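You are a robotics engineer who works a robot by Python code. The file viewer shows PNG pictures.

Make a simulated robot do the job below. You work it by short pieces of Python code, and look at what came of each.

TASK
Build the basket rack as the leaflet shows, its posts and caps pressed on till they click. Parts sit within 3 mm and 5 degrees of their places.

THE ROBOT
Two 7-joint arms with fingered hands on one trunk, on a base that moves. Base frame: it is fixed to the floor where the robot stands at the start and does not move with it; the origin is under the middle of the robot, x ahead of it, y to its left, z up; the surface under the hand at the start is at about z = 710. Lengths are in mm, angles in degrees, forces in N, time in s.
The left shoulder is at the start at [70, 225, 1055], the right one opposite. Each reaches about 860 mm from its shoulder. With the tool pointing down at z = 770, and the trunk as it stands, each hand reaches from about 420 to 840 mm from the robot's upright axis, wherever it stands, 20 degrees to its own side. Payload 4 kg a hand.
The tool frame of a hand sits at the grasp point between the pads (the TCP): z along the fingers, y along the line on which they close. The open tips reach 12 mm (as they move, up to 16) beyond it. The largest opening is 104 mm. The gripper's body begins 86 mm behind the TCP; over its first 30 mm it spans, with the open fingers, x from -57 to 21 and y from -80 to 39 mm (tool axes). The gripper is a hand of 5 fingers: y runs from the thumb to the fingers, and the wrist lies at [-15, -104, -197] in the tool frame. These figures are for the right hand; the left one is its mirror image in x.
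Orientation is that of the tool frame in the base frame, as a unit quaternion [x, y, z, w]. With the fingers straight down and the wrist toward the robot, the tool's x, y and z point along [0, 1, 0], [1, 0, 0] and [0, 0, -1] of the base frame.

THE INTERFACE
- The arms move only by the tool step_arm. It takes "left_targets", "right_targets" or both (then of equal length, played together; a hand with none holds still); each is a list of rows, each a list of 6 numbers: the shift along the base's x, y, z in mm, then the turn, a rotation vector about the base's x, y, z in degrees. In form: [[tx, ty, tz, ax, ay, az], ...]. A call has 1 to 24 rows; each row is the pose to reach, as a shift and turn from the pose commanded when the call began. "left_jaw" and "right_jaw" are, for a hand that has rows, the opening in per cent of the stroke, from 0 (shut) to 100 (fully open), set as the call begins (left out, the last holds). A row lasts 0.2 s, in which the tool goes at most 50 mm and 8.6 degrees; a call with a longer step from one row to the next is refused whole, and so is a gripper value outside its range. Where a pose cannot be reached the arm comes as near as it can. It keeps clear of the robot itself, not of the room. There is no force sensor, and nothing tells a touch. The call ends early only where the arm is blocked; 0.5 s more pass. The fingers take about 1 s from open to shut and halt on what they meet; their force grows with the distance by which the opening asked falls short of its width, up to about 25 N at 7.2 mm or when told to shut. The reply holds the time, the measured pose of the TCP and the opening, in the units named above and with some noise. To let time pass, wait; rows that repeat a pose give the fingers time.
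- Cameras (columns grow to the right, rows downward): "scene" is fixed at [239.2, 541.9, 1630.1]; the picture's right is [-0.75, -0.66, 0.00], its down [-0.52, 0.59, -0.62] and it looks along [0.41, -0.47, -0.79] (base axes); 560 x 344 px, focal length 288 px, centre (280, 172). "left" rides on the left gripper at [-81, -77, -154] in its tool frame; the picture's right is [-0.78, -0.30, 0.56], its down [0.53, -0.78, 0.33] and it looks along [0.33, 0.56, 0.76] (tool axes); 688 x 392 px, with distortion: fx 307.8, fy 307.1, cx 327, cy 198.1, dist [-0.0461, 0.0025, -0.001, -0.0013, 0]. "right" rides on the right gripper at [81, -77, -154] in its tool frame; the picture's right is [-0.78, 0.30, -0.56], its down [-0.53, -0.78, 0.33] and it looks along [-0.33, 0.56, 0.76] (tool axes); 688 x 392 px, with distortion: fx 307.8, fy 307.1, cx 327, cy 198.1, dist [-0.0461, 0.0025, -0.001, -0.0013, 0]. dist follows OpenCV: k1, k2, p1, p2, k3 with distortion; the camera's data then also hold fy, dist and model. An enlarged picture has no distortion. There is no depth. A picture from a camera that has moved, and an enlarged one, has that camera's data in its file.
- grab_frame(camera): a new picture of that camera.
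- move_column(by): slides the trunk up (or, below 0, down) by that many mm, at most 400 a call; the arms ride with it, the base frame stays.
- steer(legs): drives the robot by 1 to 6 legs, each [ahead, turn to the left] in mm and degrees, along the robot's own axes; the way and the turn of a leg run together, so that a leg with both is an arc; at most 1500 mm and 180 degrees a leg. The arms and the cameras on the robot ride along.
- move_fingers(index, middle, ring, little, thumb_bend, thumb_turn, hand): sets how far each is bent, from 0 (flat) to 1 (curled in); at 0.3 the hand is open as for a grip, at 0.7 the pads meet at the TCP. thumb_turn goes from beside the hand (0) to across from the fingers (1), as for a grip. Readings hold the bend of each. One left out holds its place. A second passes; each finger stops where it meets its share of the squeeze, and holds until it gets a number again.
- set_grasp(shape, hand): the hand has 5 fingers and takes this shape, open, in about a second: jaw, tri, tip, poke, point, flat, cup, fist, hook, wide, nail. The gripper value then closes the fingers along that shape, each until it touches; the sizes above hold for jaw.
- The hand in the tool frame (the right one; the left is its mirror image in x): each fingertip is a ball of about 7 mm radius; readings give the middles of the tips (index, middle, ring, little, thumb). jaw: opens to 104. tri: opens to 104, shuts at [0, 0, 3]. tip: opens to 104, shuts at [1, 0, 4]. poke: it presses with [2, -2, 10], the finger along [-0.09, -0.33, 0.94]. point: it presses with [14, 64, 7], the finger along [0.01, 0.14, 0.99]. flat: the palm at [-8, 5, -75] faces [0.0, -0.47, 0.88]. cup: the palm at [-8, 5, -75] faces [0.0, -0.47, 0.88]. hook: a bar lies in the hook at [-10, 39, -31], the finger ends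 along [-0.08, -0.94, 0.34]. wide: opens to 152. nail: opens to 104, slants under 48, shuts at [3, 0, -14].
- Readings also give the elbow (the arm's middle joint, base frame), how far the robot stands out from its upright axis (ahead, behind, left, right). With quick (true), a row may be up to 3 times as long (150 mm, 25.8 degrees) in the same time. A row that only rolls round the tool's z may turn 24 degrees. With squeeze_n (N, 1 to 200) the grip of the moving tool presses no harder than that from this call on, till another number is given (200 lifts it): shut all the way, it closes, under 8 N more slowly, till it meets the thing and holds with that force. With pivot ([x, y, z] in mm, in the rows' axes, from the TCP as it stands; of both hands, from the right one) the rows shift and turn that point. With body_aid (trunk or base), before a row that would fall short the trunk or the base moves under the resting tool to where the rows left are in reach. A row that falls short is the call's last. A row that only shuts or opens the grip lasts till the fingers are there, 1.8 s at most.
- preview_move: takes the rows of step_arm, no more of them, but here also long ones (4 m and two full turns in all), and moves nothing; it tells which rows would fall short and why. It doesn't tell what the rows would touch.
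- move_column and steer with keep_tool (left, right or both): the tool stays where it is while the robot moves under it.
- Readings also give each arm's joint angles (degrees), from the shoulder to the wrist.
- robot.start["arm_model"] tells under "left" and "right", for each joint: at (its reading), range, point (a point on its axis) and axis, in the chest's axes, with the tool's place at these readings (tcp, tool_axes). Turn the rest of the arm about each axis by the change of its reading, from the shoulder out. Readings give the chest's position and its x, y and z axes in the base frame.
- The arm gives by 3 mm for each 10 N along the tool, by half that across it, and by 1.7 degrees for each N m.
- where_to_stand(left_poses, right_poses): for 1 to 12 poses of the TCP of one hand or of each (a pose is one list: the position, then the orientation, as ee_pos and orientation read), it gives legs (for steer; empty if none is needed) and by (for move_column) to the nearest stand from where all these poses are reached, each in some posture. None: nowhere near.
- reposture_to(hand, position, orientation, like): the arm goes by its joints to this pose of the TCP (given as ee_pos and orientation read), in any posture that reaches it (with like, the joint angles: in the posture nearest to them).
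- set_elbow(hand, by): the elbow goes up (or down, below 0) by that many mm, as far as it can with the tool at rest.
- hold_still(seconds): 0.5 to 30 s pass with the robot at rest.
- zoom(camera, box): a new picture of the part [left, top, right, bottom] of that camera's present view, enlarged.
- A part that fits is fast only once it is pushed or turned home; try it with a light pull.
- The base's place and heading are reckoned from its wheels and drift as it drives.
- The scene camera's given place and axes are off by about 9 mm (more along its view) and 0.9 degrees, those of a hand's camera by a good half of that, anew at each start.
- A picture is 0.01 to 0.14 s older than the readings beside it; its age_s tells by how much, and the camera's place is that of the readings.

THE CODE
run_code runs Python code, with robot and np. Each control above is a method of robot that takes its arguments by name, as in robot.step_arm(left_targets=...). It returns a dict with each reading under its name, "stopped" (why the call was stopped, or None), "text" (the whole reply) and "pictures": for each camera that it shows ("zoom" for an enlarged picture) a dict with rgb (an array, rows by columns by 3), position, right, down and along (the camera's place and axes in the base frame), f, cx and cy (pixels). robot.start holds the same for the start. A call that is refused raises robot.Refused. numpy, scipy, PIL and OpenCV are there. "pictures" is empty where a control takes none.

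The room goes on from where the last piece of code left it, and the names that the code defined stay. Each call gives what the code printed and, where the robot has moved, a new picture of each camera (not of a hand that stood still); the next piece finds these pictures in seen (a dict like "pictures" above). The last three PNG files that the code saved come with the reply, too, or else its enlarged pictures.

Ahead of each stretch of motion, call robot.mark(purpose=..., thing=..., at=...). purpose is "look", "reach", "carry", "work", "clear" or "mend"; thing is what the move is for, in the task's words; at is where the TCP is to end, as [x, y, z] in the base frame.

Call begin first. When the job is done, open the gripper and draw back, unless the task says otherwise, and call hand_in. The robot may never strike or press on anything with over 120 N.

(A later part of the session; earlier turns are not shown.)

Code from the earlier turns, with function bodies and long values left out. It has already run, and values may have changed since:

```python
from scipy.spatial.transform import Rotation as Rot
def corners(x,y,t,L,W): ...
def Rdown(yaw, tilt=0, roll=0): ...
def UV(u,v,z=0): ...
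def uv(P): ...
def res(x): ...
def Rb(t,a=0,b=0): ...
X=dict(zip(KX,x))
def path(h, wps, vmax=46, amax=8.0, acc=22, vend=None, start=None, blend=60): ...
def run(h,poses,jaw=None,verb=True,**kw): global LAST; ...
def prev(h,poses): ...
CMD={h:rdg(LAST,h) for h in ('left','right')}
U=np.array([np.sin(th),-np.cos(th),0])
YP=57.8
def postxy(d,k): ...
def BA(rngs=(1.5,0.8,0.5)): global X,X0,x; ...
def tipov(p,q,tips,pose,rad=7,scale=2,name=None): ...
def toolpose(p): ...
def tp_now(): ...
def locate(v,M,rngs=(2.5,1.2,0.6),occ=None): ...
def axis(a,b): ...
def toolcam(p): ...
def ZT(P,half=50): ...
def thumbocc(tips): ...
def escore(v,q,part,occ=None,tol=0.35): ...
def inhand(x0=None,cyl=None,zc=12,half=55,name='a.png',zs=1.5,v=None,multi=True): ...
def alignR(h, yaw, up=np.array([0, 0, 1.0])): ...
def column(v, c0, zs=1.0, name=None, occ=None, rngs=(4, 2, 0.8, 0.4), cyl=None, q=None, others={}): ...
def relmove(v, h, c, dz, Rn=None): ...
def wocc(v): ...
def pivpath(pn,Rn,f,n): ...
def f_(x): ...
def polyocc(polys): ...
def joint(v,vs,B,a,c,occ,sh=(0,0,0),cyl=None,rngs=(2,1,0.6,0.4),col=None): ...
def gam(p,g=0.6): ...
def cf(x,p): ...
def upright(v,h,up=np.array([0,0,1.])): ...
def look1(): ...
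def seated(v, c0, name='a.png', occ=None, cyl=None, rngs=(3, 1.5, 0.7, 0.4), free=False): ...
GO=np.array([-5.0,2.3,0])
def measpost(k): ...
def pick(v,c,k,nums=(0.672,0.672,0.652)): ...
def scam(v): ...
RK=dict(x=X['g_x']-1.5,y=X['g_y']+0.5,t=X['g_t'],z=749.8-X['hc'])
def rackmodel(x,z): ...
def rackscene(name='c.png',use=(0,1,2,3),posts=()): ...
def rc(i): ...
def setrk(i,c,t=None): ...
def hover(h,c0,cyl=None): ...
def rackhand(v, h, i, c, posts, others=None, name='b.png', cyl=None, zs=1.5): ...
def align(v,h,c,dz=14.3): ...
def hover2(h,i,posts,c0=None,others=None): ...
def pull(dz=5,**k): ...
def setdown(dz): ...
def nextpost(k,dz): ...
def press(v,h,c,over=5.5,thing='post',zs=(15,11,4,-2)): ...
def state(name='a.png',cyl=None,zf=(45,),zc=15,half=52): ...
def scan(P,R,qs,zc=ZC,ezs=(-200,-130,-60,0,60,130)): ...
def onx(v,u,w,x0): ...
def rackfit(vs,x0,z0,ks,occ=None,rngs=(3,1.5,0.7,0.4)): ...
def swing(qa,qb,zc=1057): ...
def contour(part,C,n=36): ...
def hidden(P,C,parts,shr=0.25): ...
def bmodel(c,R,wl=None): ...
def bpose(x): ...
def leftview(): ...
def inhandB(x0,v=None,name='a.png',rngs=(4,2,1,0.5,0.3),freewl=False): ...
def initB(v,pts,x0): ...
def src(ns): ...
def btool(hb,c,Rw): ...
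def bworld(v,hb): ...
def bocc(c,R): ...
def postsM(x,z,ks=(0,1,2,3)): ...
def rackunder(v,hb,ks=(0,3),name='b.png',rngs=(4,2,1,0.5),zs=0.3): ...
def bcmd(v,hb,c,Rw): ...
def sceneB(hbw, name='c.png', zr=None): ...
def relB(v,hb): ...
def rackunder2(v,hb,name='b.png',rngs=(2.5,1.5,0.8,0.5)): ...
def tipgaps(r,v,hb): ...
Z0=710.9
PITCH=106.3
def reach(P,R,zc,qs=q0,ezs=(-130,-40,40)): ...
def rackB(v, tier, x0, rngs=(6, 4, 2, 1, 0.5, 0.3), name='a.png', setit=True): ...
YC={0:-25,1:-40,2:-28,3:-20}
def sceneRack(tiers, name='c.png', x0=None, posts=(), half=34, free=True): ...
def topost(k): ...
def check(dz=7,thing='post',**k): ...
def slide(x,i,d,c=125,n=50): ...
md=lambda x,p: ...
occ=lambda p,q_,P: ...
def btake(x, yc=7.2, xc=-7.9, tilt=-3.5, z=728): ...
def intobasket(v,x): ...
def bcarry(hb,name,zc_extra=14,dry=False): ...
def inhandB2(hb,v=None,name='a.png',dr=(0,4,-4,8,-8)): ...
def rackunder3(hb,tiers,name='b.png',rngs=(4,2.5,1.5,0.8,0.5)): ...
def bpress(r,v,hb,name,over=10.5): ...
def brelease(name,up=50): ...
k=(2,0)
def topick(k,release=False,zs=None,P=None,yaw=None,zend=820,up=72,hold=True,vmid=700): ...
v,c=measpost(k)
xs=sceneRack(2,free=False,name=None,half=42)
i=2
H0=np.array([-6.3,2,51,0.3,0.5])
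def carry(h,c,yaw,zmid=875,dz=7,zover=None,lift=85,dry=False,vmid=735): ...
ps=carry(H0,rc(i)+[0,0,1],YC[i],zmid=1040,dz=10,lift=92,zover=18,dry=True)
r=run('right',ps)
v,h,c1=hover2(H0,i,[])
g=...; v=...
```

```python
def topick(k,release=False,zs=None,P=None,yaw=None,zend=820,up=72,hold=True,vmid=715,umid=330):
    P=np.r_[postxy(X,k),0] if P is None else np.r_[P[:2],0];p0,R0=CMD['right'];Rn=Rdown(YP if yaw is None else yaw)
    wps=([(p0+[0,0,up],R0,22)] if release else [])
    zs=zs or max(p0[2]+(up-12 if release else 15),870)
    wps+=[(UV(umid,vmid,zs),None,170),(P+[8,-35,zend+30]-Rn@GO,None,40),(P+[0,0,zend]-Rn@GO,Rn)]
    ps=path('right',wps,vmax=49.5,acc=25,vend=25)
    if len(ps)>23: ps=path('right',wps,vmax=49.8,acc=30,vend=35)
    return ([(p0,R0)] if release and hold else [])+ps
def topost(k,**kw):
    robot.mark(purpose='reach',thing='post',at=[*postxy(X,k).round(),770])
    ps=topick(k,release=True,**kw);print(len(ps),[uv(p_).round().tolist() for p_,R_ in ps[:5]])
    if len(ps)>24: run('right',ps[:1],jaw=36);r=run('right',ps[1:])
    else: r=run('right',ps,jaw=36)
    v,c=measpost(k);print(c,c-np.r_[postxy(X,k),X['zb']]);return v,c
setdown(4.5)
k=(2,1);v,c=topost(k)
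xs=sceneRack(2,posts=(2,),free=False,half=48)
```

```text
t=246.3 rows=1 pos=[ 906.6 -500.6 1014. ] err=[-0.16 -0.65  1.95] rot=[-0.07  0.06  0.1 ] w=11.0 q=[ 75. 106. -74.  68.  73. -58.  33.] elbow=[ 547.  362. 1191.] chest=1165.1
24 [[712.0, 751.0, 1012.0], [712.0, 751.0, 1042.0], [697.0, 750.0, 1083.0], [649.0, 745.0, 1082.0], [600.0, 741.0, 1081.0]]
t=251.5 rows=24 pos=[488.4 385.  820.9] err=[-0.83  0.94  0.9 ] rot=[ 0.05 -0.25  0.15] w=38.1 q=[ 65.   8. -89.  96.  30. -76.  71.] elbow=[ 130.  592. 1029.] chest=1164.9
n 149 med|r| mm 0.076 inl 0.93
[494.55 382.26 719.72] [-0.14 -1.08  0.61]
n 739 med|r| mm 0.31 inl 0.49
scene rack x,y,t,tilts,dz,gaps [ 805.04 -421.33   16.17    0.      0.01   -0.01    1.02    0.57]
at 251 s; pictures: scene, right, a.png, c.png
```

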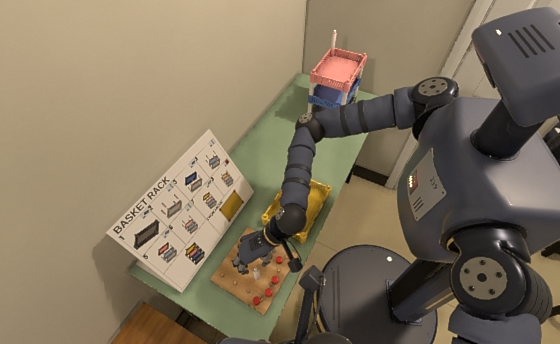

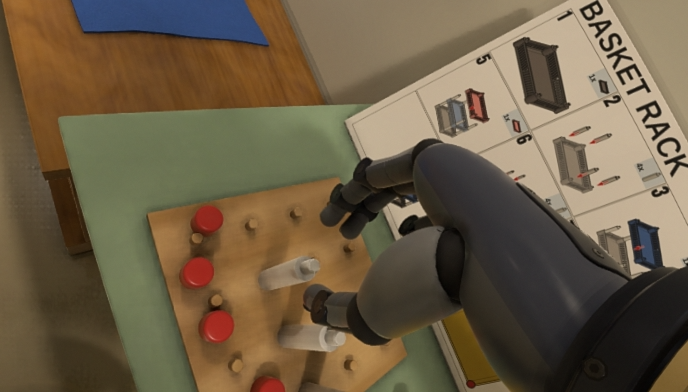

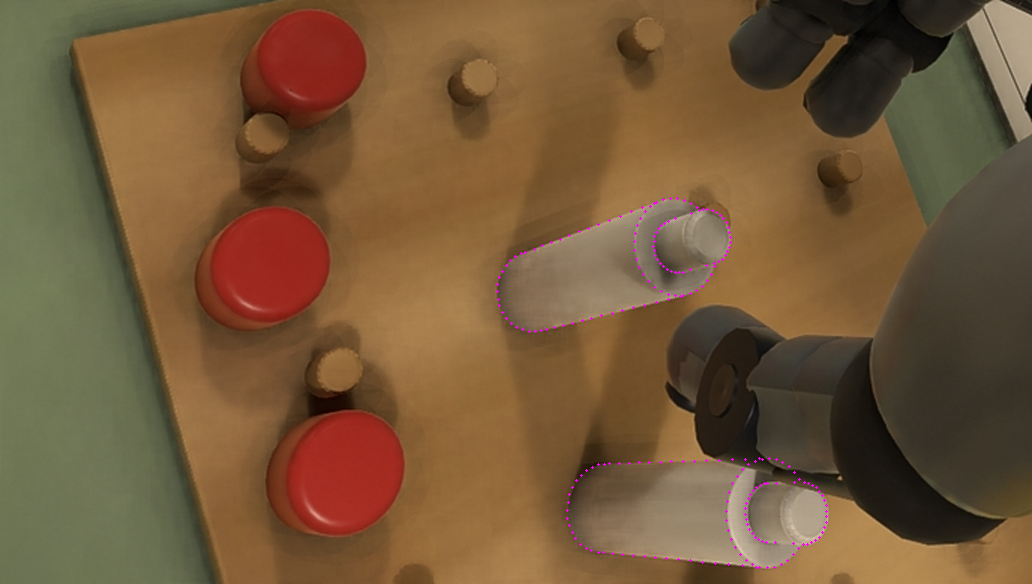

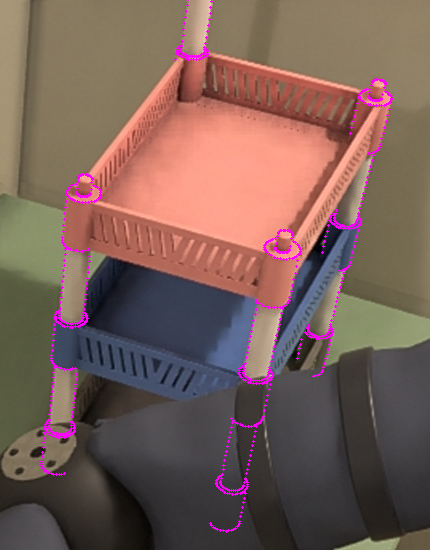

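```python
VC=[leftview()]
robot.mark(purpose='reach',thing='post',at=(c+[0,0,51]).round().tolist())
pick(v,c,k)
VC.append(leftview())
i=1
robot.mark(purpose='carry',thing='post',at=(rc(i)+[0,0,73]).round().tolist())
r=carry(H0,rc(i)+[0,0,1],YC[i],zmid=1048,dz=10,lift=92,zover=20)
v,h,c1=hover2(H0,i,[2])
```

```text
t=252.5 rows=3 pos=[489.4 383.7 770.4] err=[0.36 1.15 0.54] rot=[ 0.22 -0.14  0.26] w=38.1 q=[ 61.   7. -92.  91.  26. -71.  72.] elbow=[ 137.  583. 1003.] chest=1165.2
{'time_s': 253.7, 'right_fingertips': [[5.9, 10.6, 4.1], [-9.5, 10.2, 4.0], [-24.5, -6.9, -54.4], [-35.0, -7.5, -62.9], [1.4, -16.8, 3.5]], 'right_bend': [0.67, 0.68, 0.95, 0.96, 0.66, 1.0], 'right_gripper_width': 12.8}
24
t=259.0 rows=24 pos=[ 767.8 -538.8 1036.4] err=[-0.25  1.56 -0.33] rot=[-0.03  0.01 -0.2 ] w=11.1 q=[ 79. 129. -76.  91.  71. -67.  45.] elbow=[ 543.  240. 1202.] chest=1162.2
[[4.9, 11.3, 3.7], [-11.7, 10.1, 3.9], [-24.5, -6.9, -54.4], [-35.0, -7.5, -62.9], [1.7, -15.5, 3.4]]
inhand [(0.81, array([-7.79,  2.14, 52.26,  0.84, -0.3 ])), (0.81, array([-7.73,  2.08, 52.09,  0.87, -0.34])), (0.81, array([-7.79,  2.13, 52.25,  0.84, -0.3 ]))]
column [(0.45, array([ 765.26, -546.98,  963.68])), (0.45, array([ 765.26, -546.99,  963.67]))]
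rack [1, 2] 2.09 [ 805.62 -421.44   16.1   965.32] corner [ 765.18 -546.2   965.32] foot-col [-0.86 -0.18 20.77]
axis [-0.01  0.02  1.  ]
at 259 s; pictures: scene, right, b.png
```

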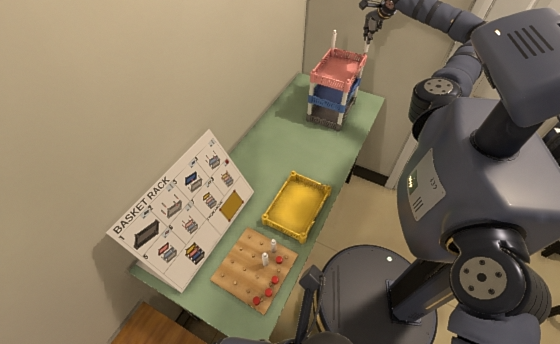

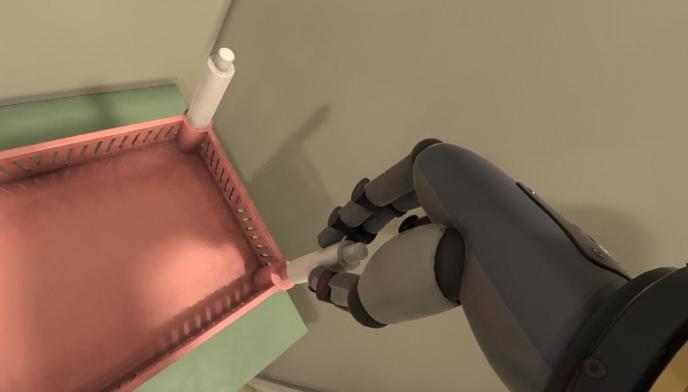

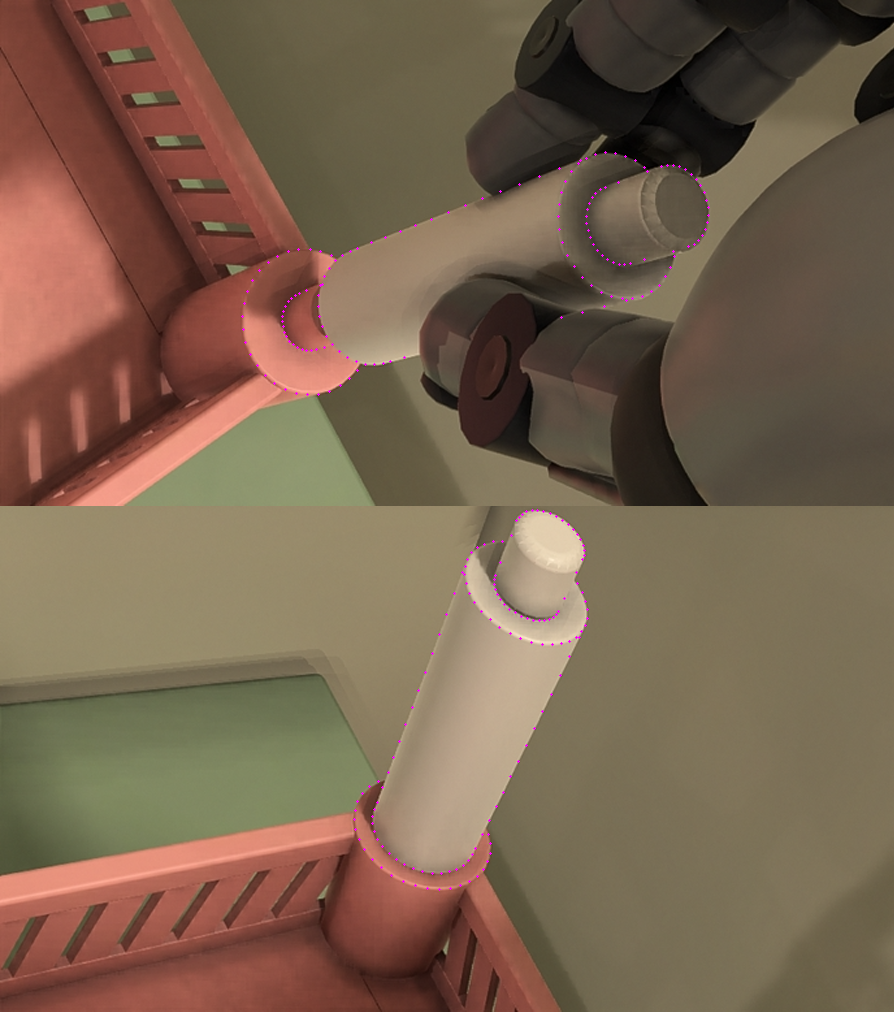

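```python
press(v,h,c1,over=6)
v,h2,g=state(zf=(45,49))
if g<1.0: v,h2,g=check(8,zf=(45,49),name='b.png')
```

```text
t=260.3 rows=5 pos=[ 767.7 -541.6 1014.2] err=[-1.51 -0.48  4.13] rot=[-0.18 -0.29 -0.1 ] w=10.7 q=[ 80. 128. -81.  90.  71. -64.  46.] elbow=[ 548.  238. 1197.] chest=1161.7
[[4.9, 11.3, 3.7], [-11.7, 10.1, 3.9], [-24.5, -6.9, -54.4], [-35.0, -7.5, -62.9], [1.7, -15.5, 3.4]]
gap 0.68 scores 0.82 0.7 inhand [-7.1   1.33 50.18  0.58  0.26] foot [ 765.23 -545.85  962.81] axis [-0.   -0.01  1.  ]
t=261.1 rows=2 pos=[ 770.2 -540.6 1017.1] err=[ 0.99  0.52 -0.97] rot=[ 0.08 -0.04 -0.09] w=10.8 q=[ 80. 128. -80.  90.  72. -65.  45.] elbow=[ 544.  237. 1197.] chest=1163.6
[[4.9, 11.3, 3.7], [-11.7, 10.1, 3.9], [-24.5, -6.9, -54.4], [-35.0, -7.5, -62.9], [1.7, -15.5, 3.4]]
gap 0.62 scores 0.85 0.7 inhand [-7.96  1.78 52.2   0.77  0.36] foot [ 765.43 -546.95  965.64] axis [ 0.01 -0.01  1.  ]
at 261 s; pictures: scene, right, a.png, b.png
```

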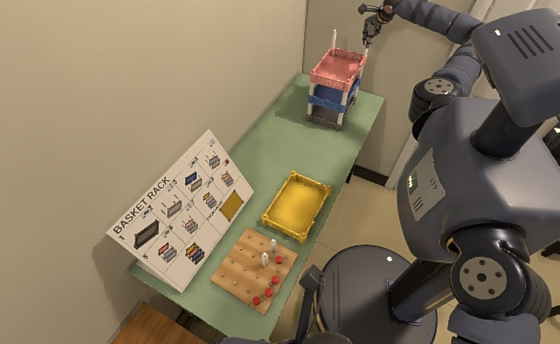

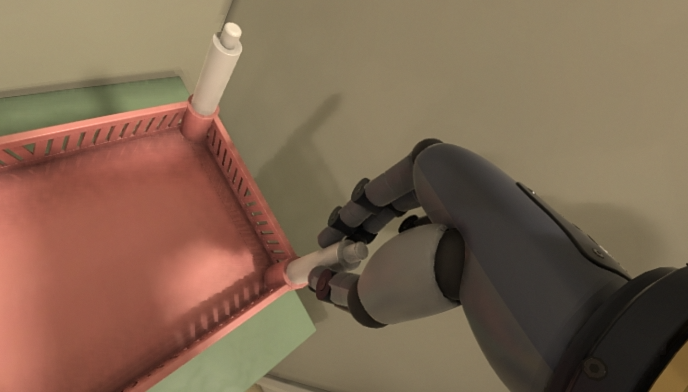

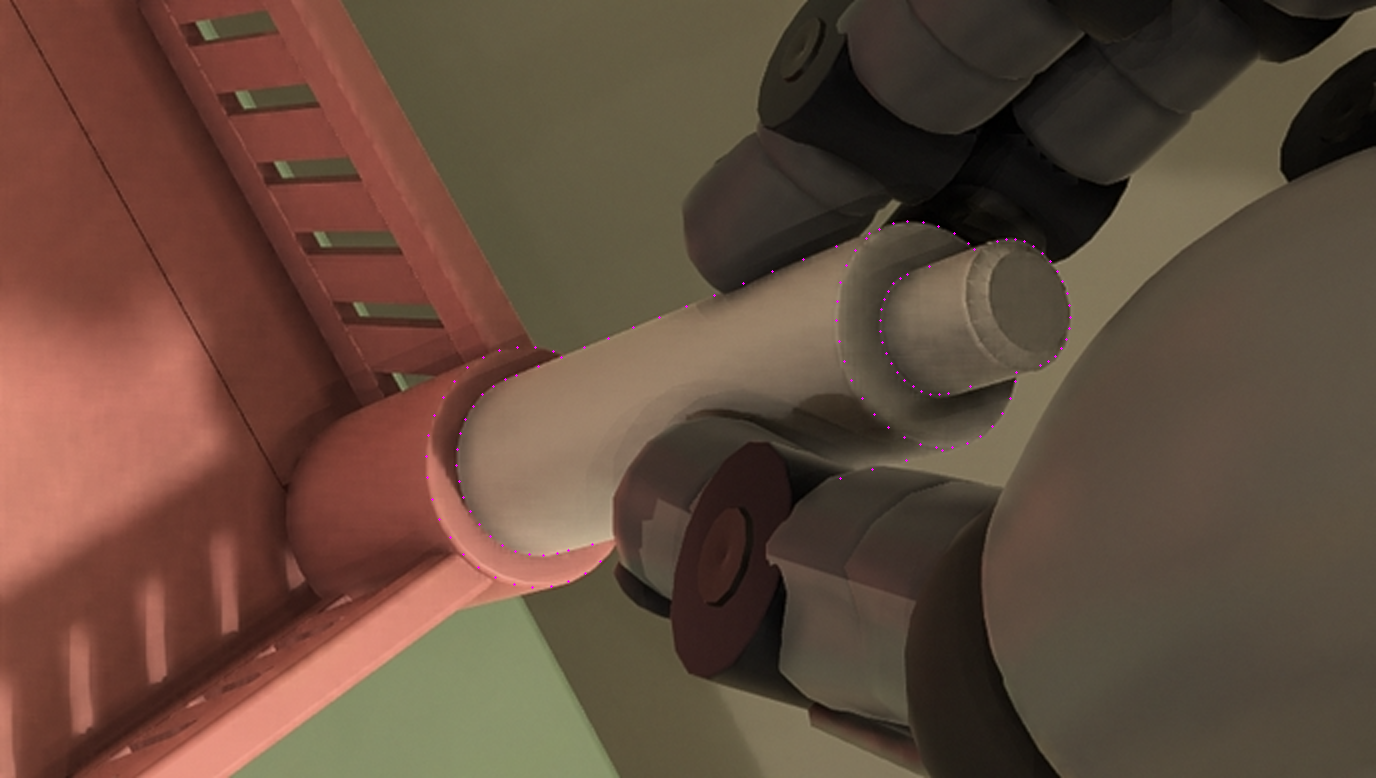

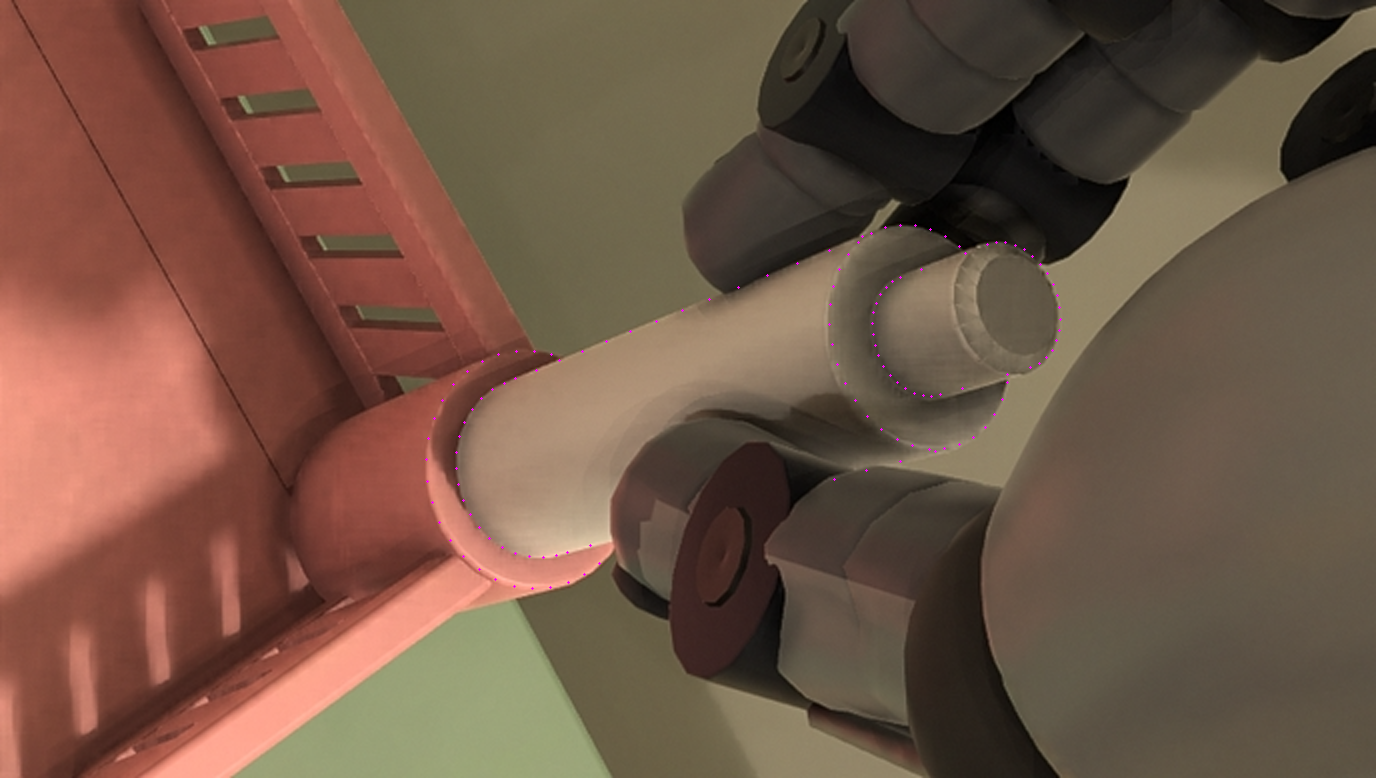

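```python
def lifted(tier,name=None):
    zr=Z0+(tier-1)*106.0;keep=RK['z']
    x0=sceneB((np.array([RK['x'],RK['y'],zr+PITCH]),Rb(RK['t'])),name=name,zr=zr)
    R=Rot.from_rotvec(np.radians(x0[6:9])).as_matrix();cs=corners(0,0,RK['t'],X['L'],X['W'])
    dz=np.array([(R@np.r_[c_,0])[2] for c_ in cs]);print('corner lifts',dz-dz.min());return x0
x0=lifted(2,'c.png')
```

```text
n 536 med|r| mm 0.178 inl 0.71
scene: rack [ 805.43 -422.46   16.15] basket rel [ 0.54 -0.6   1.36] [-0.54 -0.33 -0.08]
corner lifts [1.38 2.65 1.27 0.  ]
at 261 s; pictures: c.png
```

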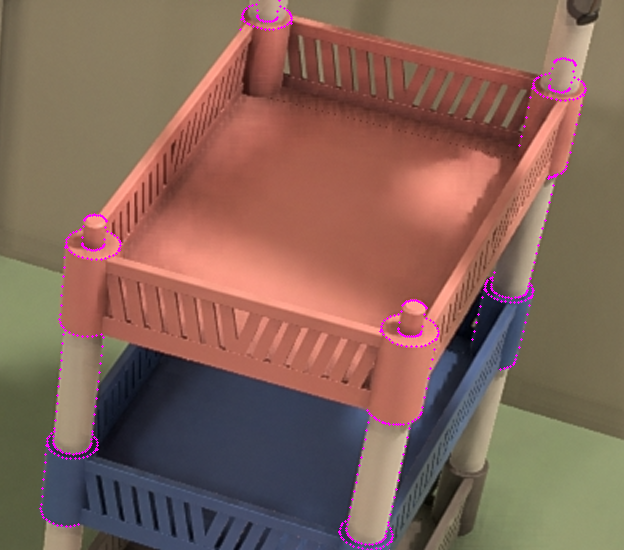

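```python
setdown(4)
k=(2,2);v,c=topost(k)
VC.append(leftview())
xs=sceneRack(2,posts=(2,1),free=False,half=48)
```

```text
t=261.6 rows=1 pos=[ 768.1 -542.  1014.1] err=[-1.11 -0.88  0.03] rot=[-0.13 -0.14 -0.09] w=10.7 q=[ 80. 128. -80.  90.  72. -64.  45.] elbow=[ 544.  237. 1197.] chest=1163.7
24 [[718.0, 608.0, 1014.0], [718.0, 608.0, 1038.0], [709.0, 610.0, 1083.0], [662.0, 623.0, 1084.0], [616.0, 636.0, 1083.0]]
t=266.9 rows=24 pos=[500.1 335.6 819.5] err=[-0.19  0.58 -0.5 ] rot=[-0.22  0.06  0.04] w=38.1 q=[ 62.  16. -87. 106.  28. -79.  70.] elbow=[ 178.  598. 1013.] chest=1163.8
n 146 med|r| mm 0.098 inl 0.92
[505.13 333.82 720.86] [-0.62 -0.47  1.75]
n 708 med|r| mm 0.355 inl 0.45
scene rack x,y,t,tilts,dz,gaps [ 804.31 -420.93   16.14    0.04    0.03   -0.01    1.59    1.07]
at 267 s; pictures: scene, right, a.png, c.png
```

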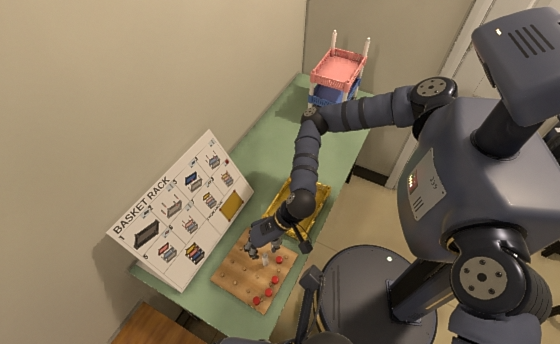

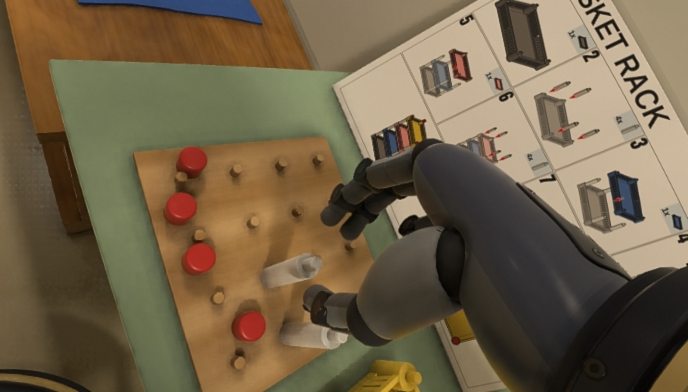

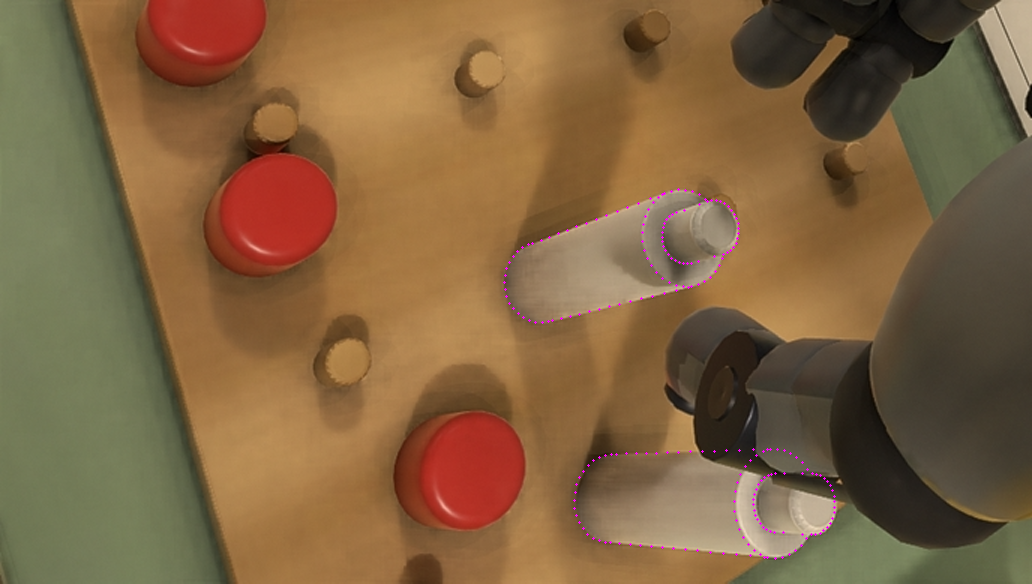

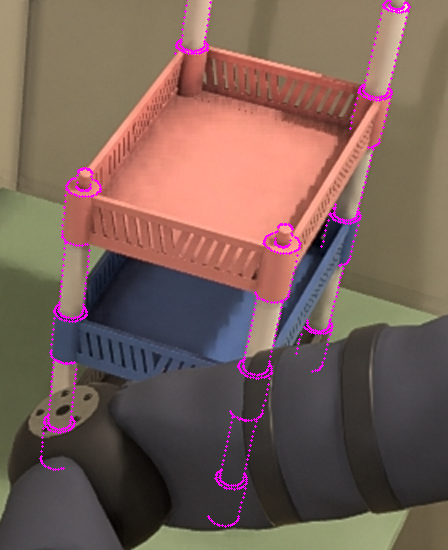

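```python
robot.mark(purpose='reach',thing='post',at=(c+[0,0,51]).round().tolist())
pick(v,c,k)
VC.append(leftview())
i=3
robot.mark(purpose='carry',thing='post',at=(rc(i)+[0,0,73]).round().tolist())
r=carry(H0,rc(i)+[0,0,1],YC[i],zmid=1048,dz=10,lift=92,zover=20)
v,h,c1=hover2(H0,i,[2,1])
```

```text
t=267.8 rows=3 pos=[502.8 334.3 769.8] err=[ 1.51 -0.31 -1.33] rot=[-0.1   0.07  0.04] w=38.1 q=[ 57.  16. -89. 101.  22. -73.  71.] elbow=[187. 587. 989.] chest=1163.8
{'time_s': 269.1, 'right_fingertips': [[6.1, 10.2, 3.8], [-11.0, 10.5, 3.9], [-24.5, -6.9, -54.4], [-35.0, -7.5, -62.9], [0.3, -17.4, 4.1]], 'right_bend': [0.67, 0.67, 0.95, 0.96, 0.66, 1.0], 'right_gripper_width': 12.8}
19
t=273.4 rows=19 pos=[ 845.  -289.  1036.5] err=[-0.82  1.16 -0.23] rot=[-0.09 -0.25 -0.11] w=11.2 q=[ 71. 108. -64. 107.  66. -75.  60.] elbow=[ 546.  356. 1202.] chest=1165.0
[[5.2, 10.6, 4.7], [-10.8, 11.8, 4.0], [-24.5, -6.9, -54.4], [-35.0, -7.5, -62.9], [-0.8, -15.1, 3.7]]
inhand [(0.94, array([-4.75,  3.16, 51.96, -0.74, -1.74])), (0.94, array([-4.75,  3.17, 51.96, -0.74, -1.74])), (0.93, array([-4.76,  3.18, 51.99, -0.75, -1.73]))]
column [(0.49, array([ 845.89, -297.67,  962.94])), (0.49, array([ 845.9 , -297.74,  962.82]))]
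rack [3] 0.47 [ 805.65 -422.67   16.16  962.56] corner [ 845.95 -297.86  962.56] foot-col [ 0.86  2.9  21.28]
axis [-0.04 -0.    1.  ]
at 273 s; pictures: scene, right, b.png
```

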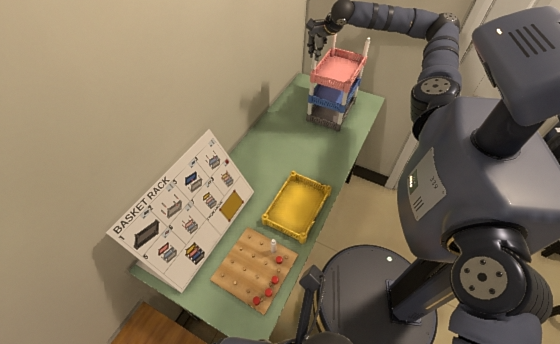

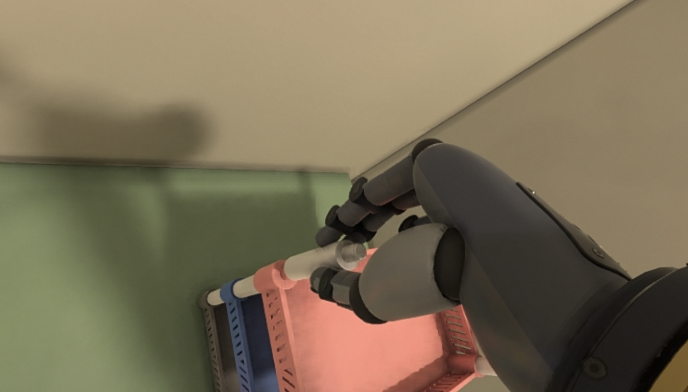

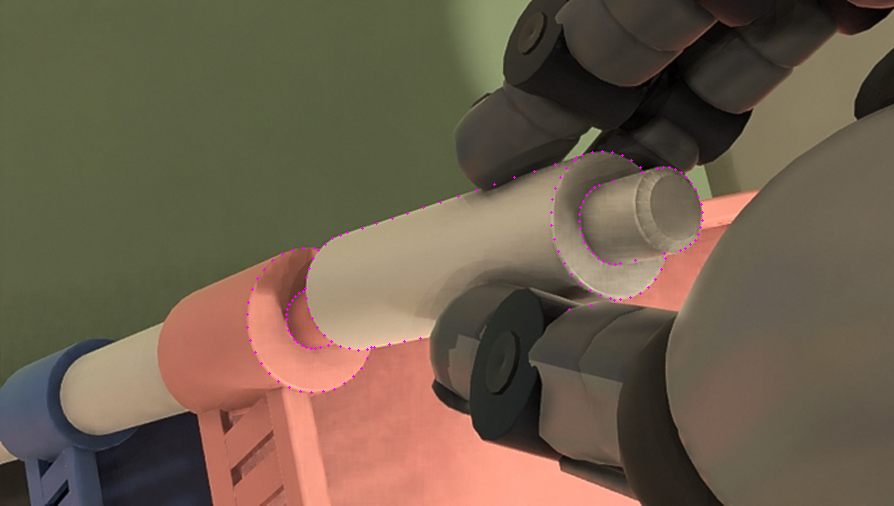

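```python
press(v,h,c1,zs=(17.5,14.5,11,4,-2))
v,h2,g=state(zf=(45,49))
if g<1.0:
    v,h2,g=check(8,zf=(45,49),name='b.png');x0=lifted(2)
```

```text
t=275.0 rows=6 pos=[ 848.6 -294.4 1011.1] err=[ 1.35 -1.45  1.13] rot=[ 0.09 -0.08 -0.11] w=14.1 q=[ 69. 107. -67. 105.  66. -73.  60.] elbow=[ 545.  360. 1201.] chest=1164.9
[[6.8, 12.1, 3.6], [-10.8, 11.8, 4.0], [-24.5, -6.9, -54.4], [-35.0, -7.5, -62.9], [-1.1, -16.8, 1.7]]
gap 0.79 scores 0.93 0.84 inhand [-5.34  2.71 48.44 -0.61 -1.53] foot [ 846.44 -299.06  963.02] axis [ 0. -0.  1.]
t=275.7 rows=2 pos=[ 847.8 -294.6 1018.2] err=[ 0.55 -1.65  0.23] rot=[ 0.02  0.01 -0.2 ] w=13.1 q=[ 70. 107. -66. 105.  67. -74.  59.] elbow=[ 545.  360. 1201.] chest=1164.9
[[7.2, 11.1, 3.4], [-11.2, 9.9, 4.0], [-24.5, -6.9, -54.4], [-35.0, -7.5, -62.9], [1.1, -15.7, 3.0]]
gap 0.78 scores 0.92 0.88 inhand [-3.03  2.81 48.59 -1.75 -1.67] foot [ 847.85 -297.6   969.58] axis [-0.   -0.02  1.  ]
n 544 med|r| mm 0.229 inl 0.61
scene: rack [ 805.56 -422.21   16.15] basket rel [1.4  0.62 1.24] [ 0.5   0.93 -0.06]
corner lifts [3.52 0.   1.27 4.79]
at 276 s; pictures: scene, right, a.png, b.png
```

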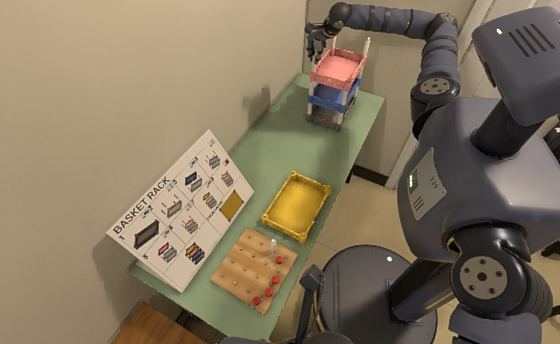

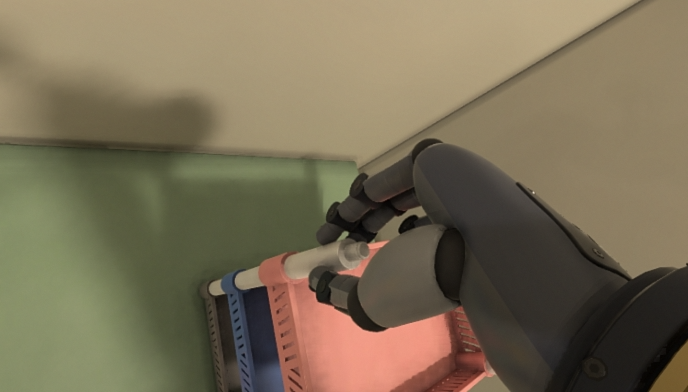

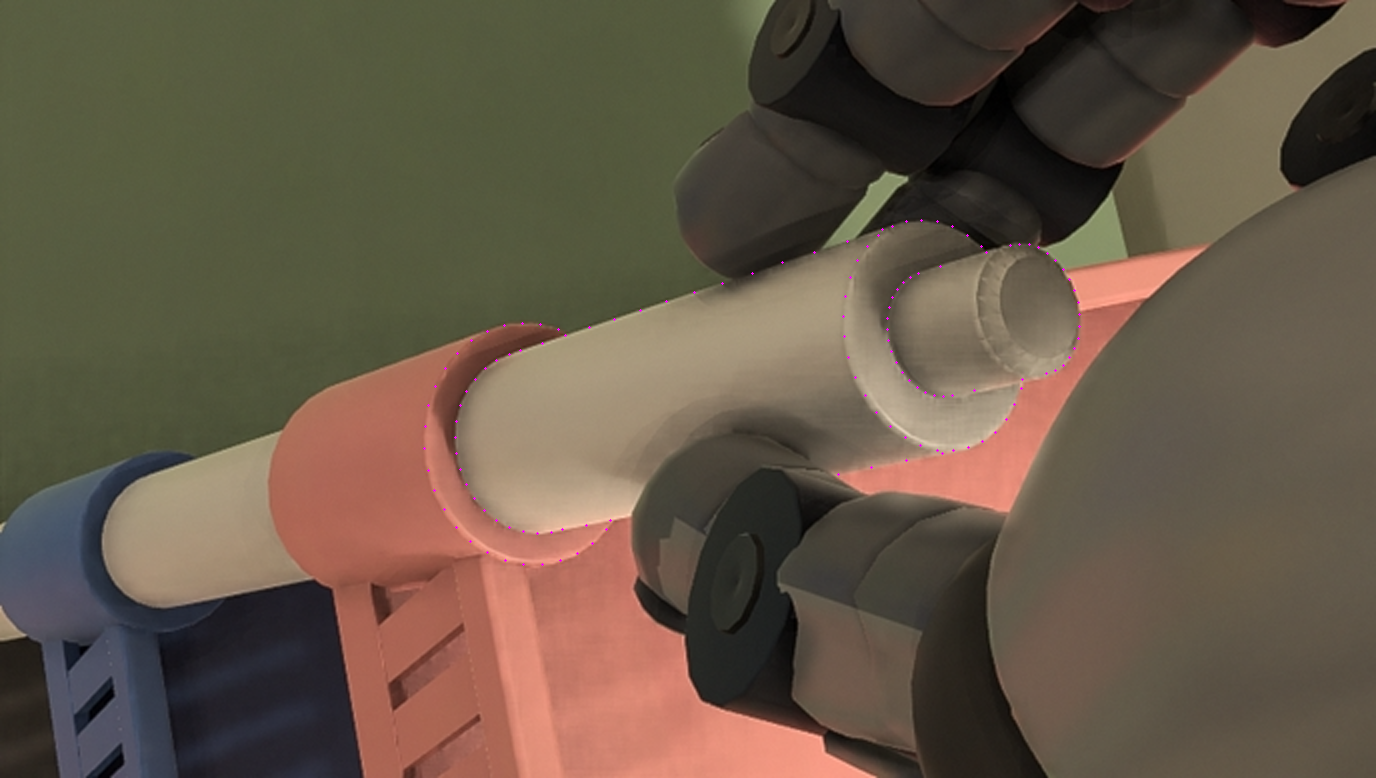

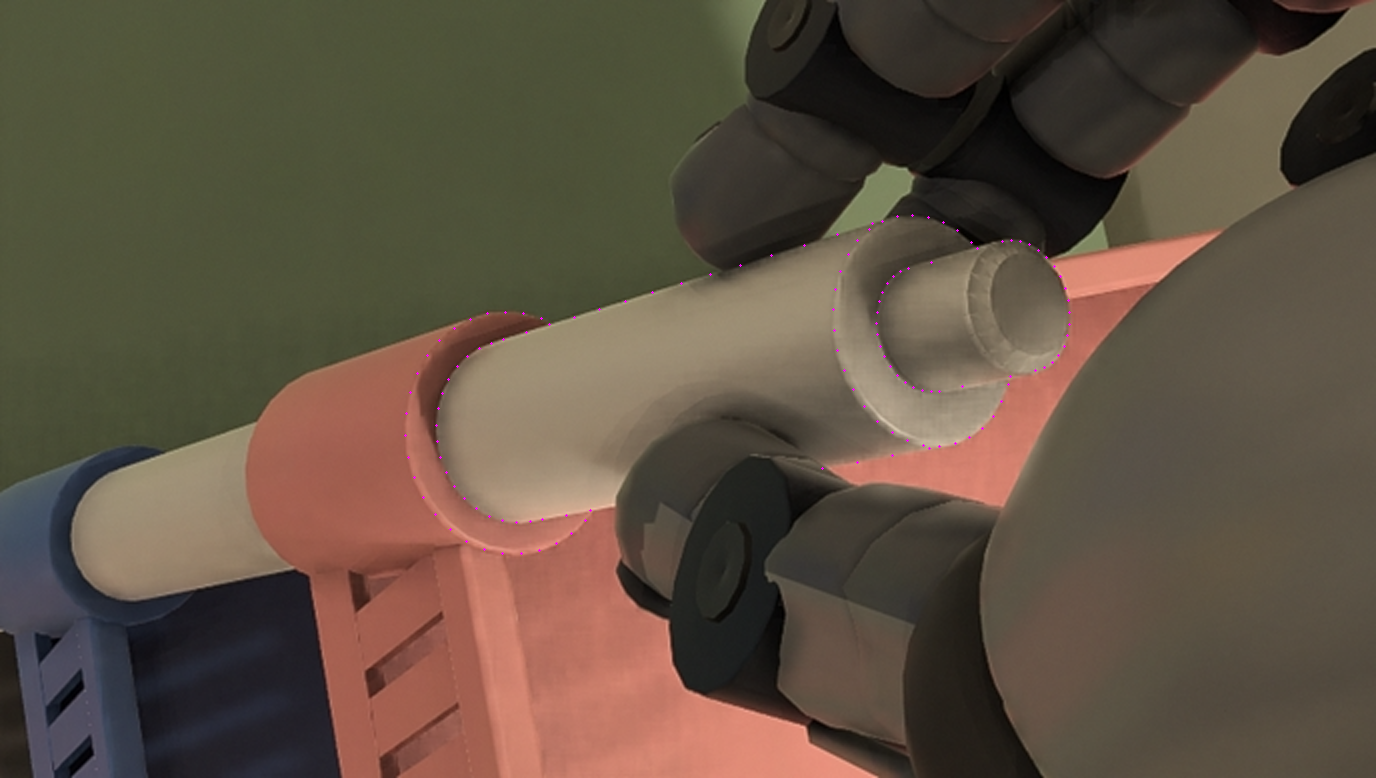

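```python
setdown(7)
k=(2,3);v,c=topost(k,umid=230)
VC.append(leftview())
xs=sceneRack(2,posts=(2,1,3),free=False,half=48)
ps_=[(rc(0)+[0,0,73],Rdown(YC[0]))];print(reach(*ps_[0],1165,ezs=(-40,40)))
```

```text
t=276.4 rows=1 pos=[ 848.1 -292.3 1011.5] err=[0.85 0.65 0.53] rot=[ 0.06 -0.24 -0.11] w=13.1 q=[ 69. 107. -67. 105.  66. -73.  60.] elbow=[ 544.  364. 1203.] chest=1165.0
19 [[497.0, 746.0, 1011.0], [497.0, 746.0, 1035.0], [489.0, 745.0, 1079.0], [442.0, 740.0, 1081.0], [395.0, 734.0, 1078.0]]
t=280.7 rows=19 pos=[510.  286.2 818.6] err=[-1.35  0.23 -1.4 ] rot=[-0.08  0.14  0.04] w=38.3 q=[ 58.  24. -85. 115.  26. -80.  69.] elbow=[ 230.  596. 1004.] chest=1164.7
n 115 med|r| mm 0.062 inl 0.9
[516.88 286.14 719.47] [0.08 0.89 0.36]
n 760 med|r| mm 0.342 inl 0.46
scene rack x,y,t,tilts,dz,gaps [ 805.51 -421.45   16.26    0.06    0.01   -0.      0.37    0.41]
['e0 m14 [104, 130, -81, 130, 64, -91, 56] el[542, 232, 1121]', 'e0 m15 [92, 131, -76, 129, 67, -83, 59] el[542, 218, 1163]']
at 281 s; pictures: scene, right, a.png, c.png
```

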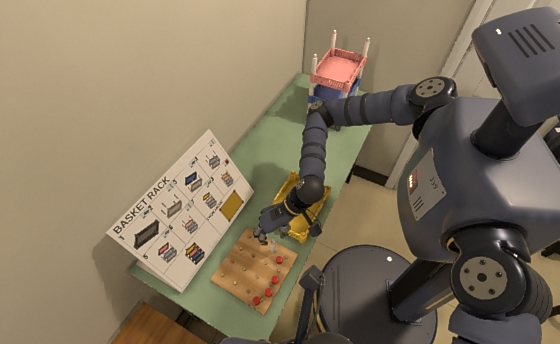

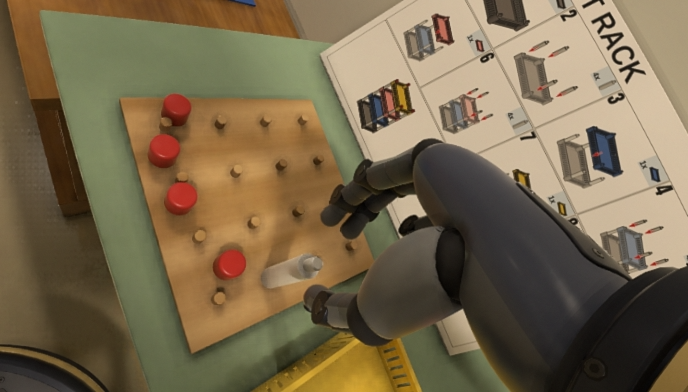

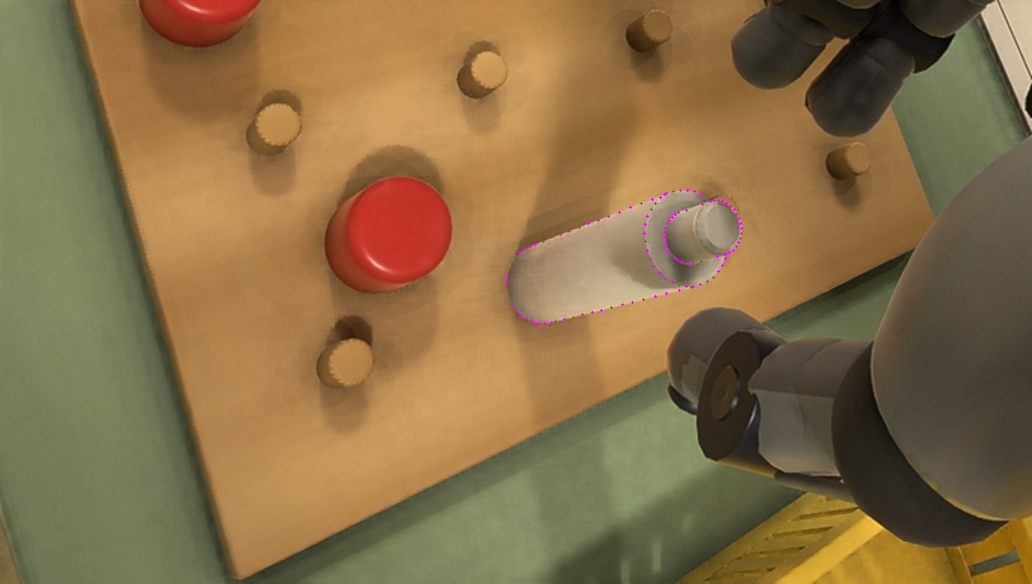

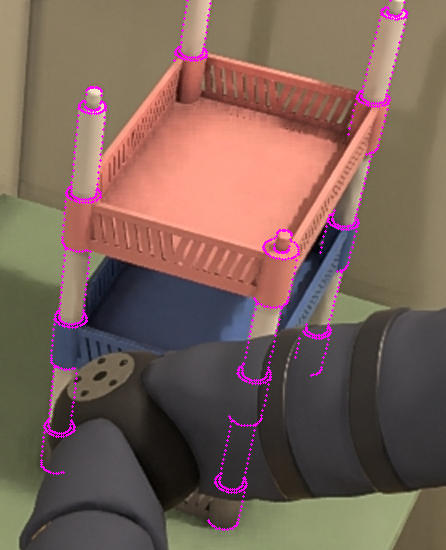

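```python
robot.mark(purpose='reach',thing='post',at=(c+[0,0,51]).round().tolist())
pick(v,c,k)
VC.append(leftview())
i=0
ps=carry(H0,rc(i)+[0,0,1],YC[i],zmid=1040,dz=10,lift=50,zover=20,dry=True)
print([uv(p_).round().tolist() for p_,R_ in ps])
prev('right',ps+[(ps[-1][0]+[0,0,-28],ps[-1][1])])
```

```text
t=281.7 rows=3 pos=[511.9 286.1 770.8] err=[-0.78  0.55 -0.6 ] rot=[-0.09 -0.06  0.04] w=38.3 q=[ 54.  24. -88. 110.  20. -75.  70.] elbow=[236. 582. 979.] chest=1164.7
{'time_s': 282.9, 'right_fingertips': [[6.5, 9.2, 4.1], [-11.0, 9.9, 3.3], [-24.5, -6.9, -54.4], [-35.0, -7.5, -62.9], [0.3, -16.8, 2.0]], 'right_bend': [0.68, 0.68, 0.95, 0.96, 0.64, 1.0], 'right_gripper_width': 12.4}
18
[[-147.0, 568.0, 795.0], [-126.0, 578.0, 834.0], [-87.0, 595.0, 856.0], [-49.0, 612.0, 878.0], [-10.0, 629.0, 901.0], [28.0, 646.0, 923.0], [67.0, 663.0, 945.0], [106.0, 679.0, 967.0], [147.0, 691.0, 988.0], [190.0, 698.0, 1007.0], [235.0, 700.0, 1024.0], [280.0, 694.0, 1037.0], [325.0, 679.0, 1046.0], [367.0, 657.0, 1050.0], [408.0, 633.0, 1052.0], [450.0, 611.0, 1054.0], [486.0, 599.0, 1045.0], [499.0, 599.0, 1037.0]]
every row is in reach
right fingertips at the last pose, as now bent (base frame): [[717.0, -331.0, 1005.0], [710.0, -347.0, 1006.0], [688.0, -352.0, 1063.0], [682.0, -362.0, 1070.0], [690.0, -325.0, 1005.0]]
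at 283 s; pictures: scene, right, 1124_zoom.png, 1125_zoom.png, 1126_zoom.png
```

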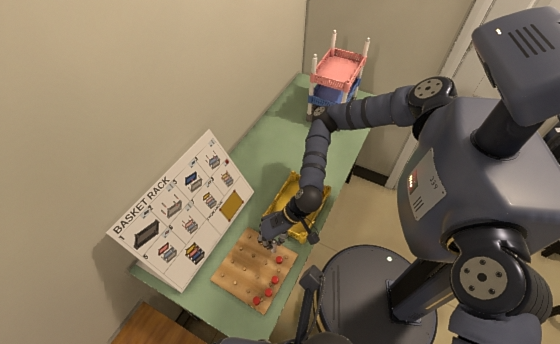

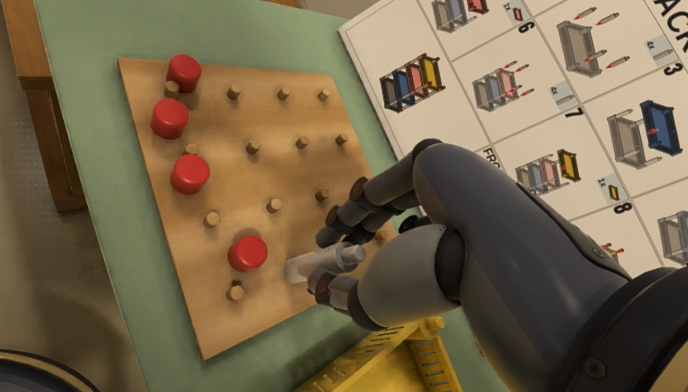

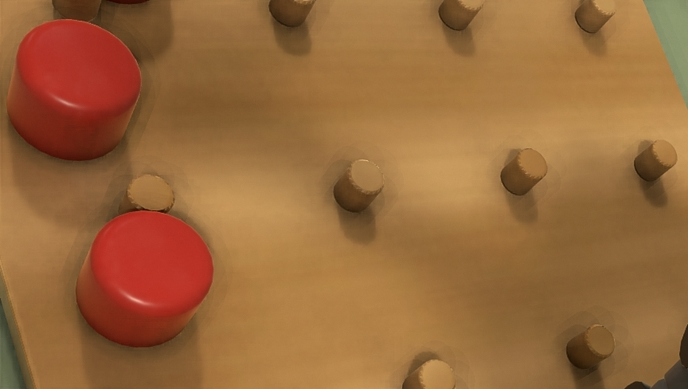

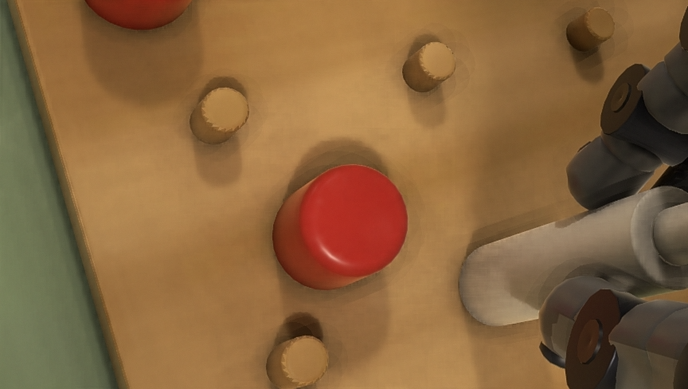

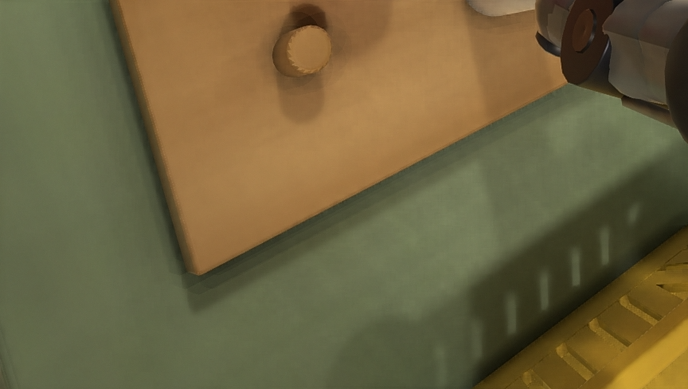

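```python
robot.mark(purpose='carry',thing='post',at=(rc(i)+[0,0,73]).round().tolist())
r=carry(H0,rc(i)+[0,0,1],YC[i],zmid=1040,dz=10,lift=75,zover=20)
v,h,c1=hover2(H0,i,[2,1,3])
```

```text
18
t=286.9 rows=18 pos=[ 705.  -332.8 1036.3] err=[-0.2  -0.57 -0.43] rot=[-0.17  0.11 -0.01] w=10.8 q=[ 77. 134. -71. 130.  70. -74.  64.] elbow=[ 533.  210. 1216.] chest=1166.0
[[6.5, 10.7, 2.9], [-11.2, 10.1, 3.0], [-24.5, -6.9, -54.4], [-35.0, -7.5, -62.9], [0.5, -14.6, 3.5]]
inhand [(0.92, array([-4.86,  2.34, 51.34, -1.4 , -1.11])), (0.92, array([-4.86,  2.34, 51.33, -1.4 , -1.11])), (0.92, array([-4.87,  2.35, 51.34, -1.4 , -1.11]))]
column [(0.51, array([ 705.39, -339.3 ,  963.16])), (0.51, array([ 705.39, -339.31,  963.16]))]
rack [0, 2, 3] 3.26 [ 806.29 -422.84   16.23  963.53] corner [ 705.41 -339.02  963.53] foot-col [ 0.02  0.43 22.11]
axis [-0.03 -0.01  1.  ]
at 287 s; pictures: scene, right, b.png
```

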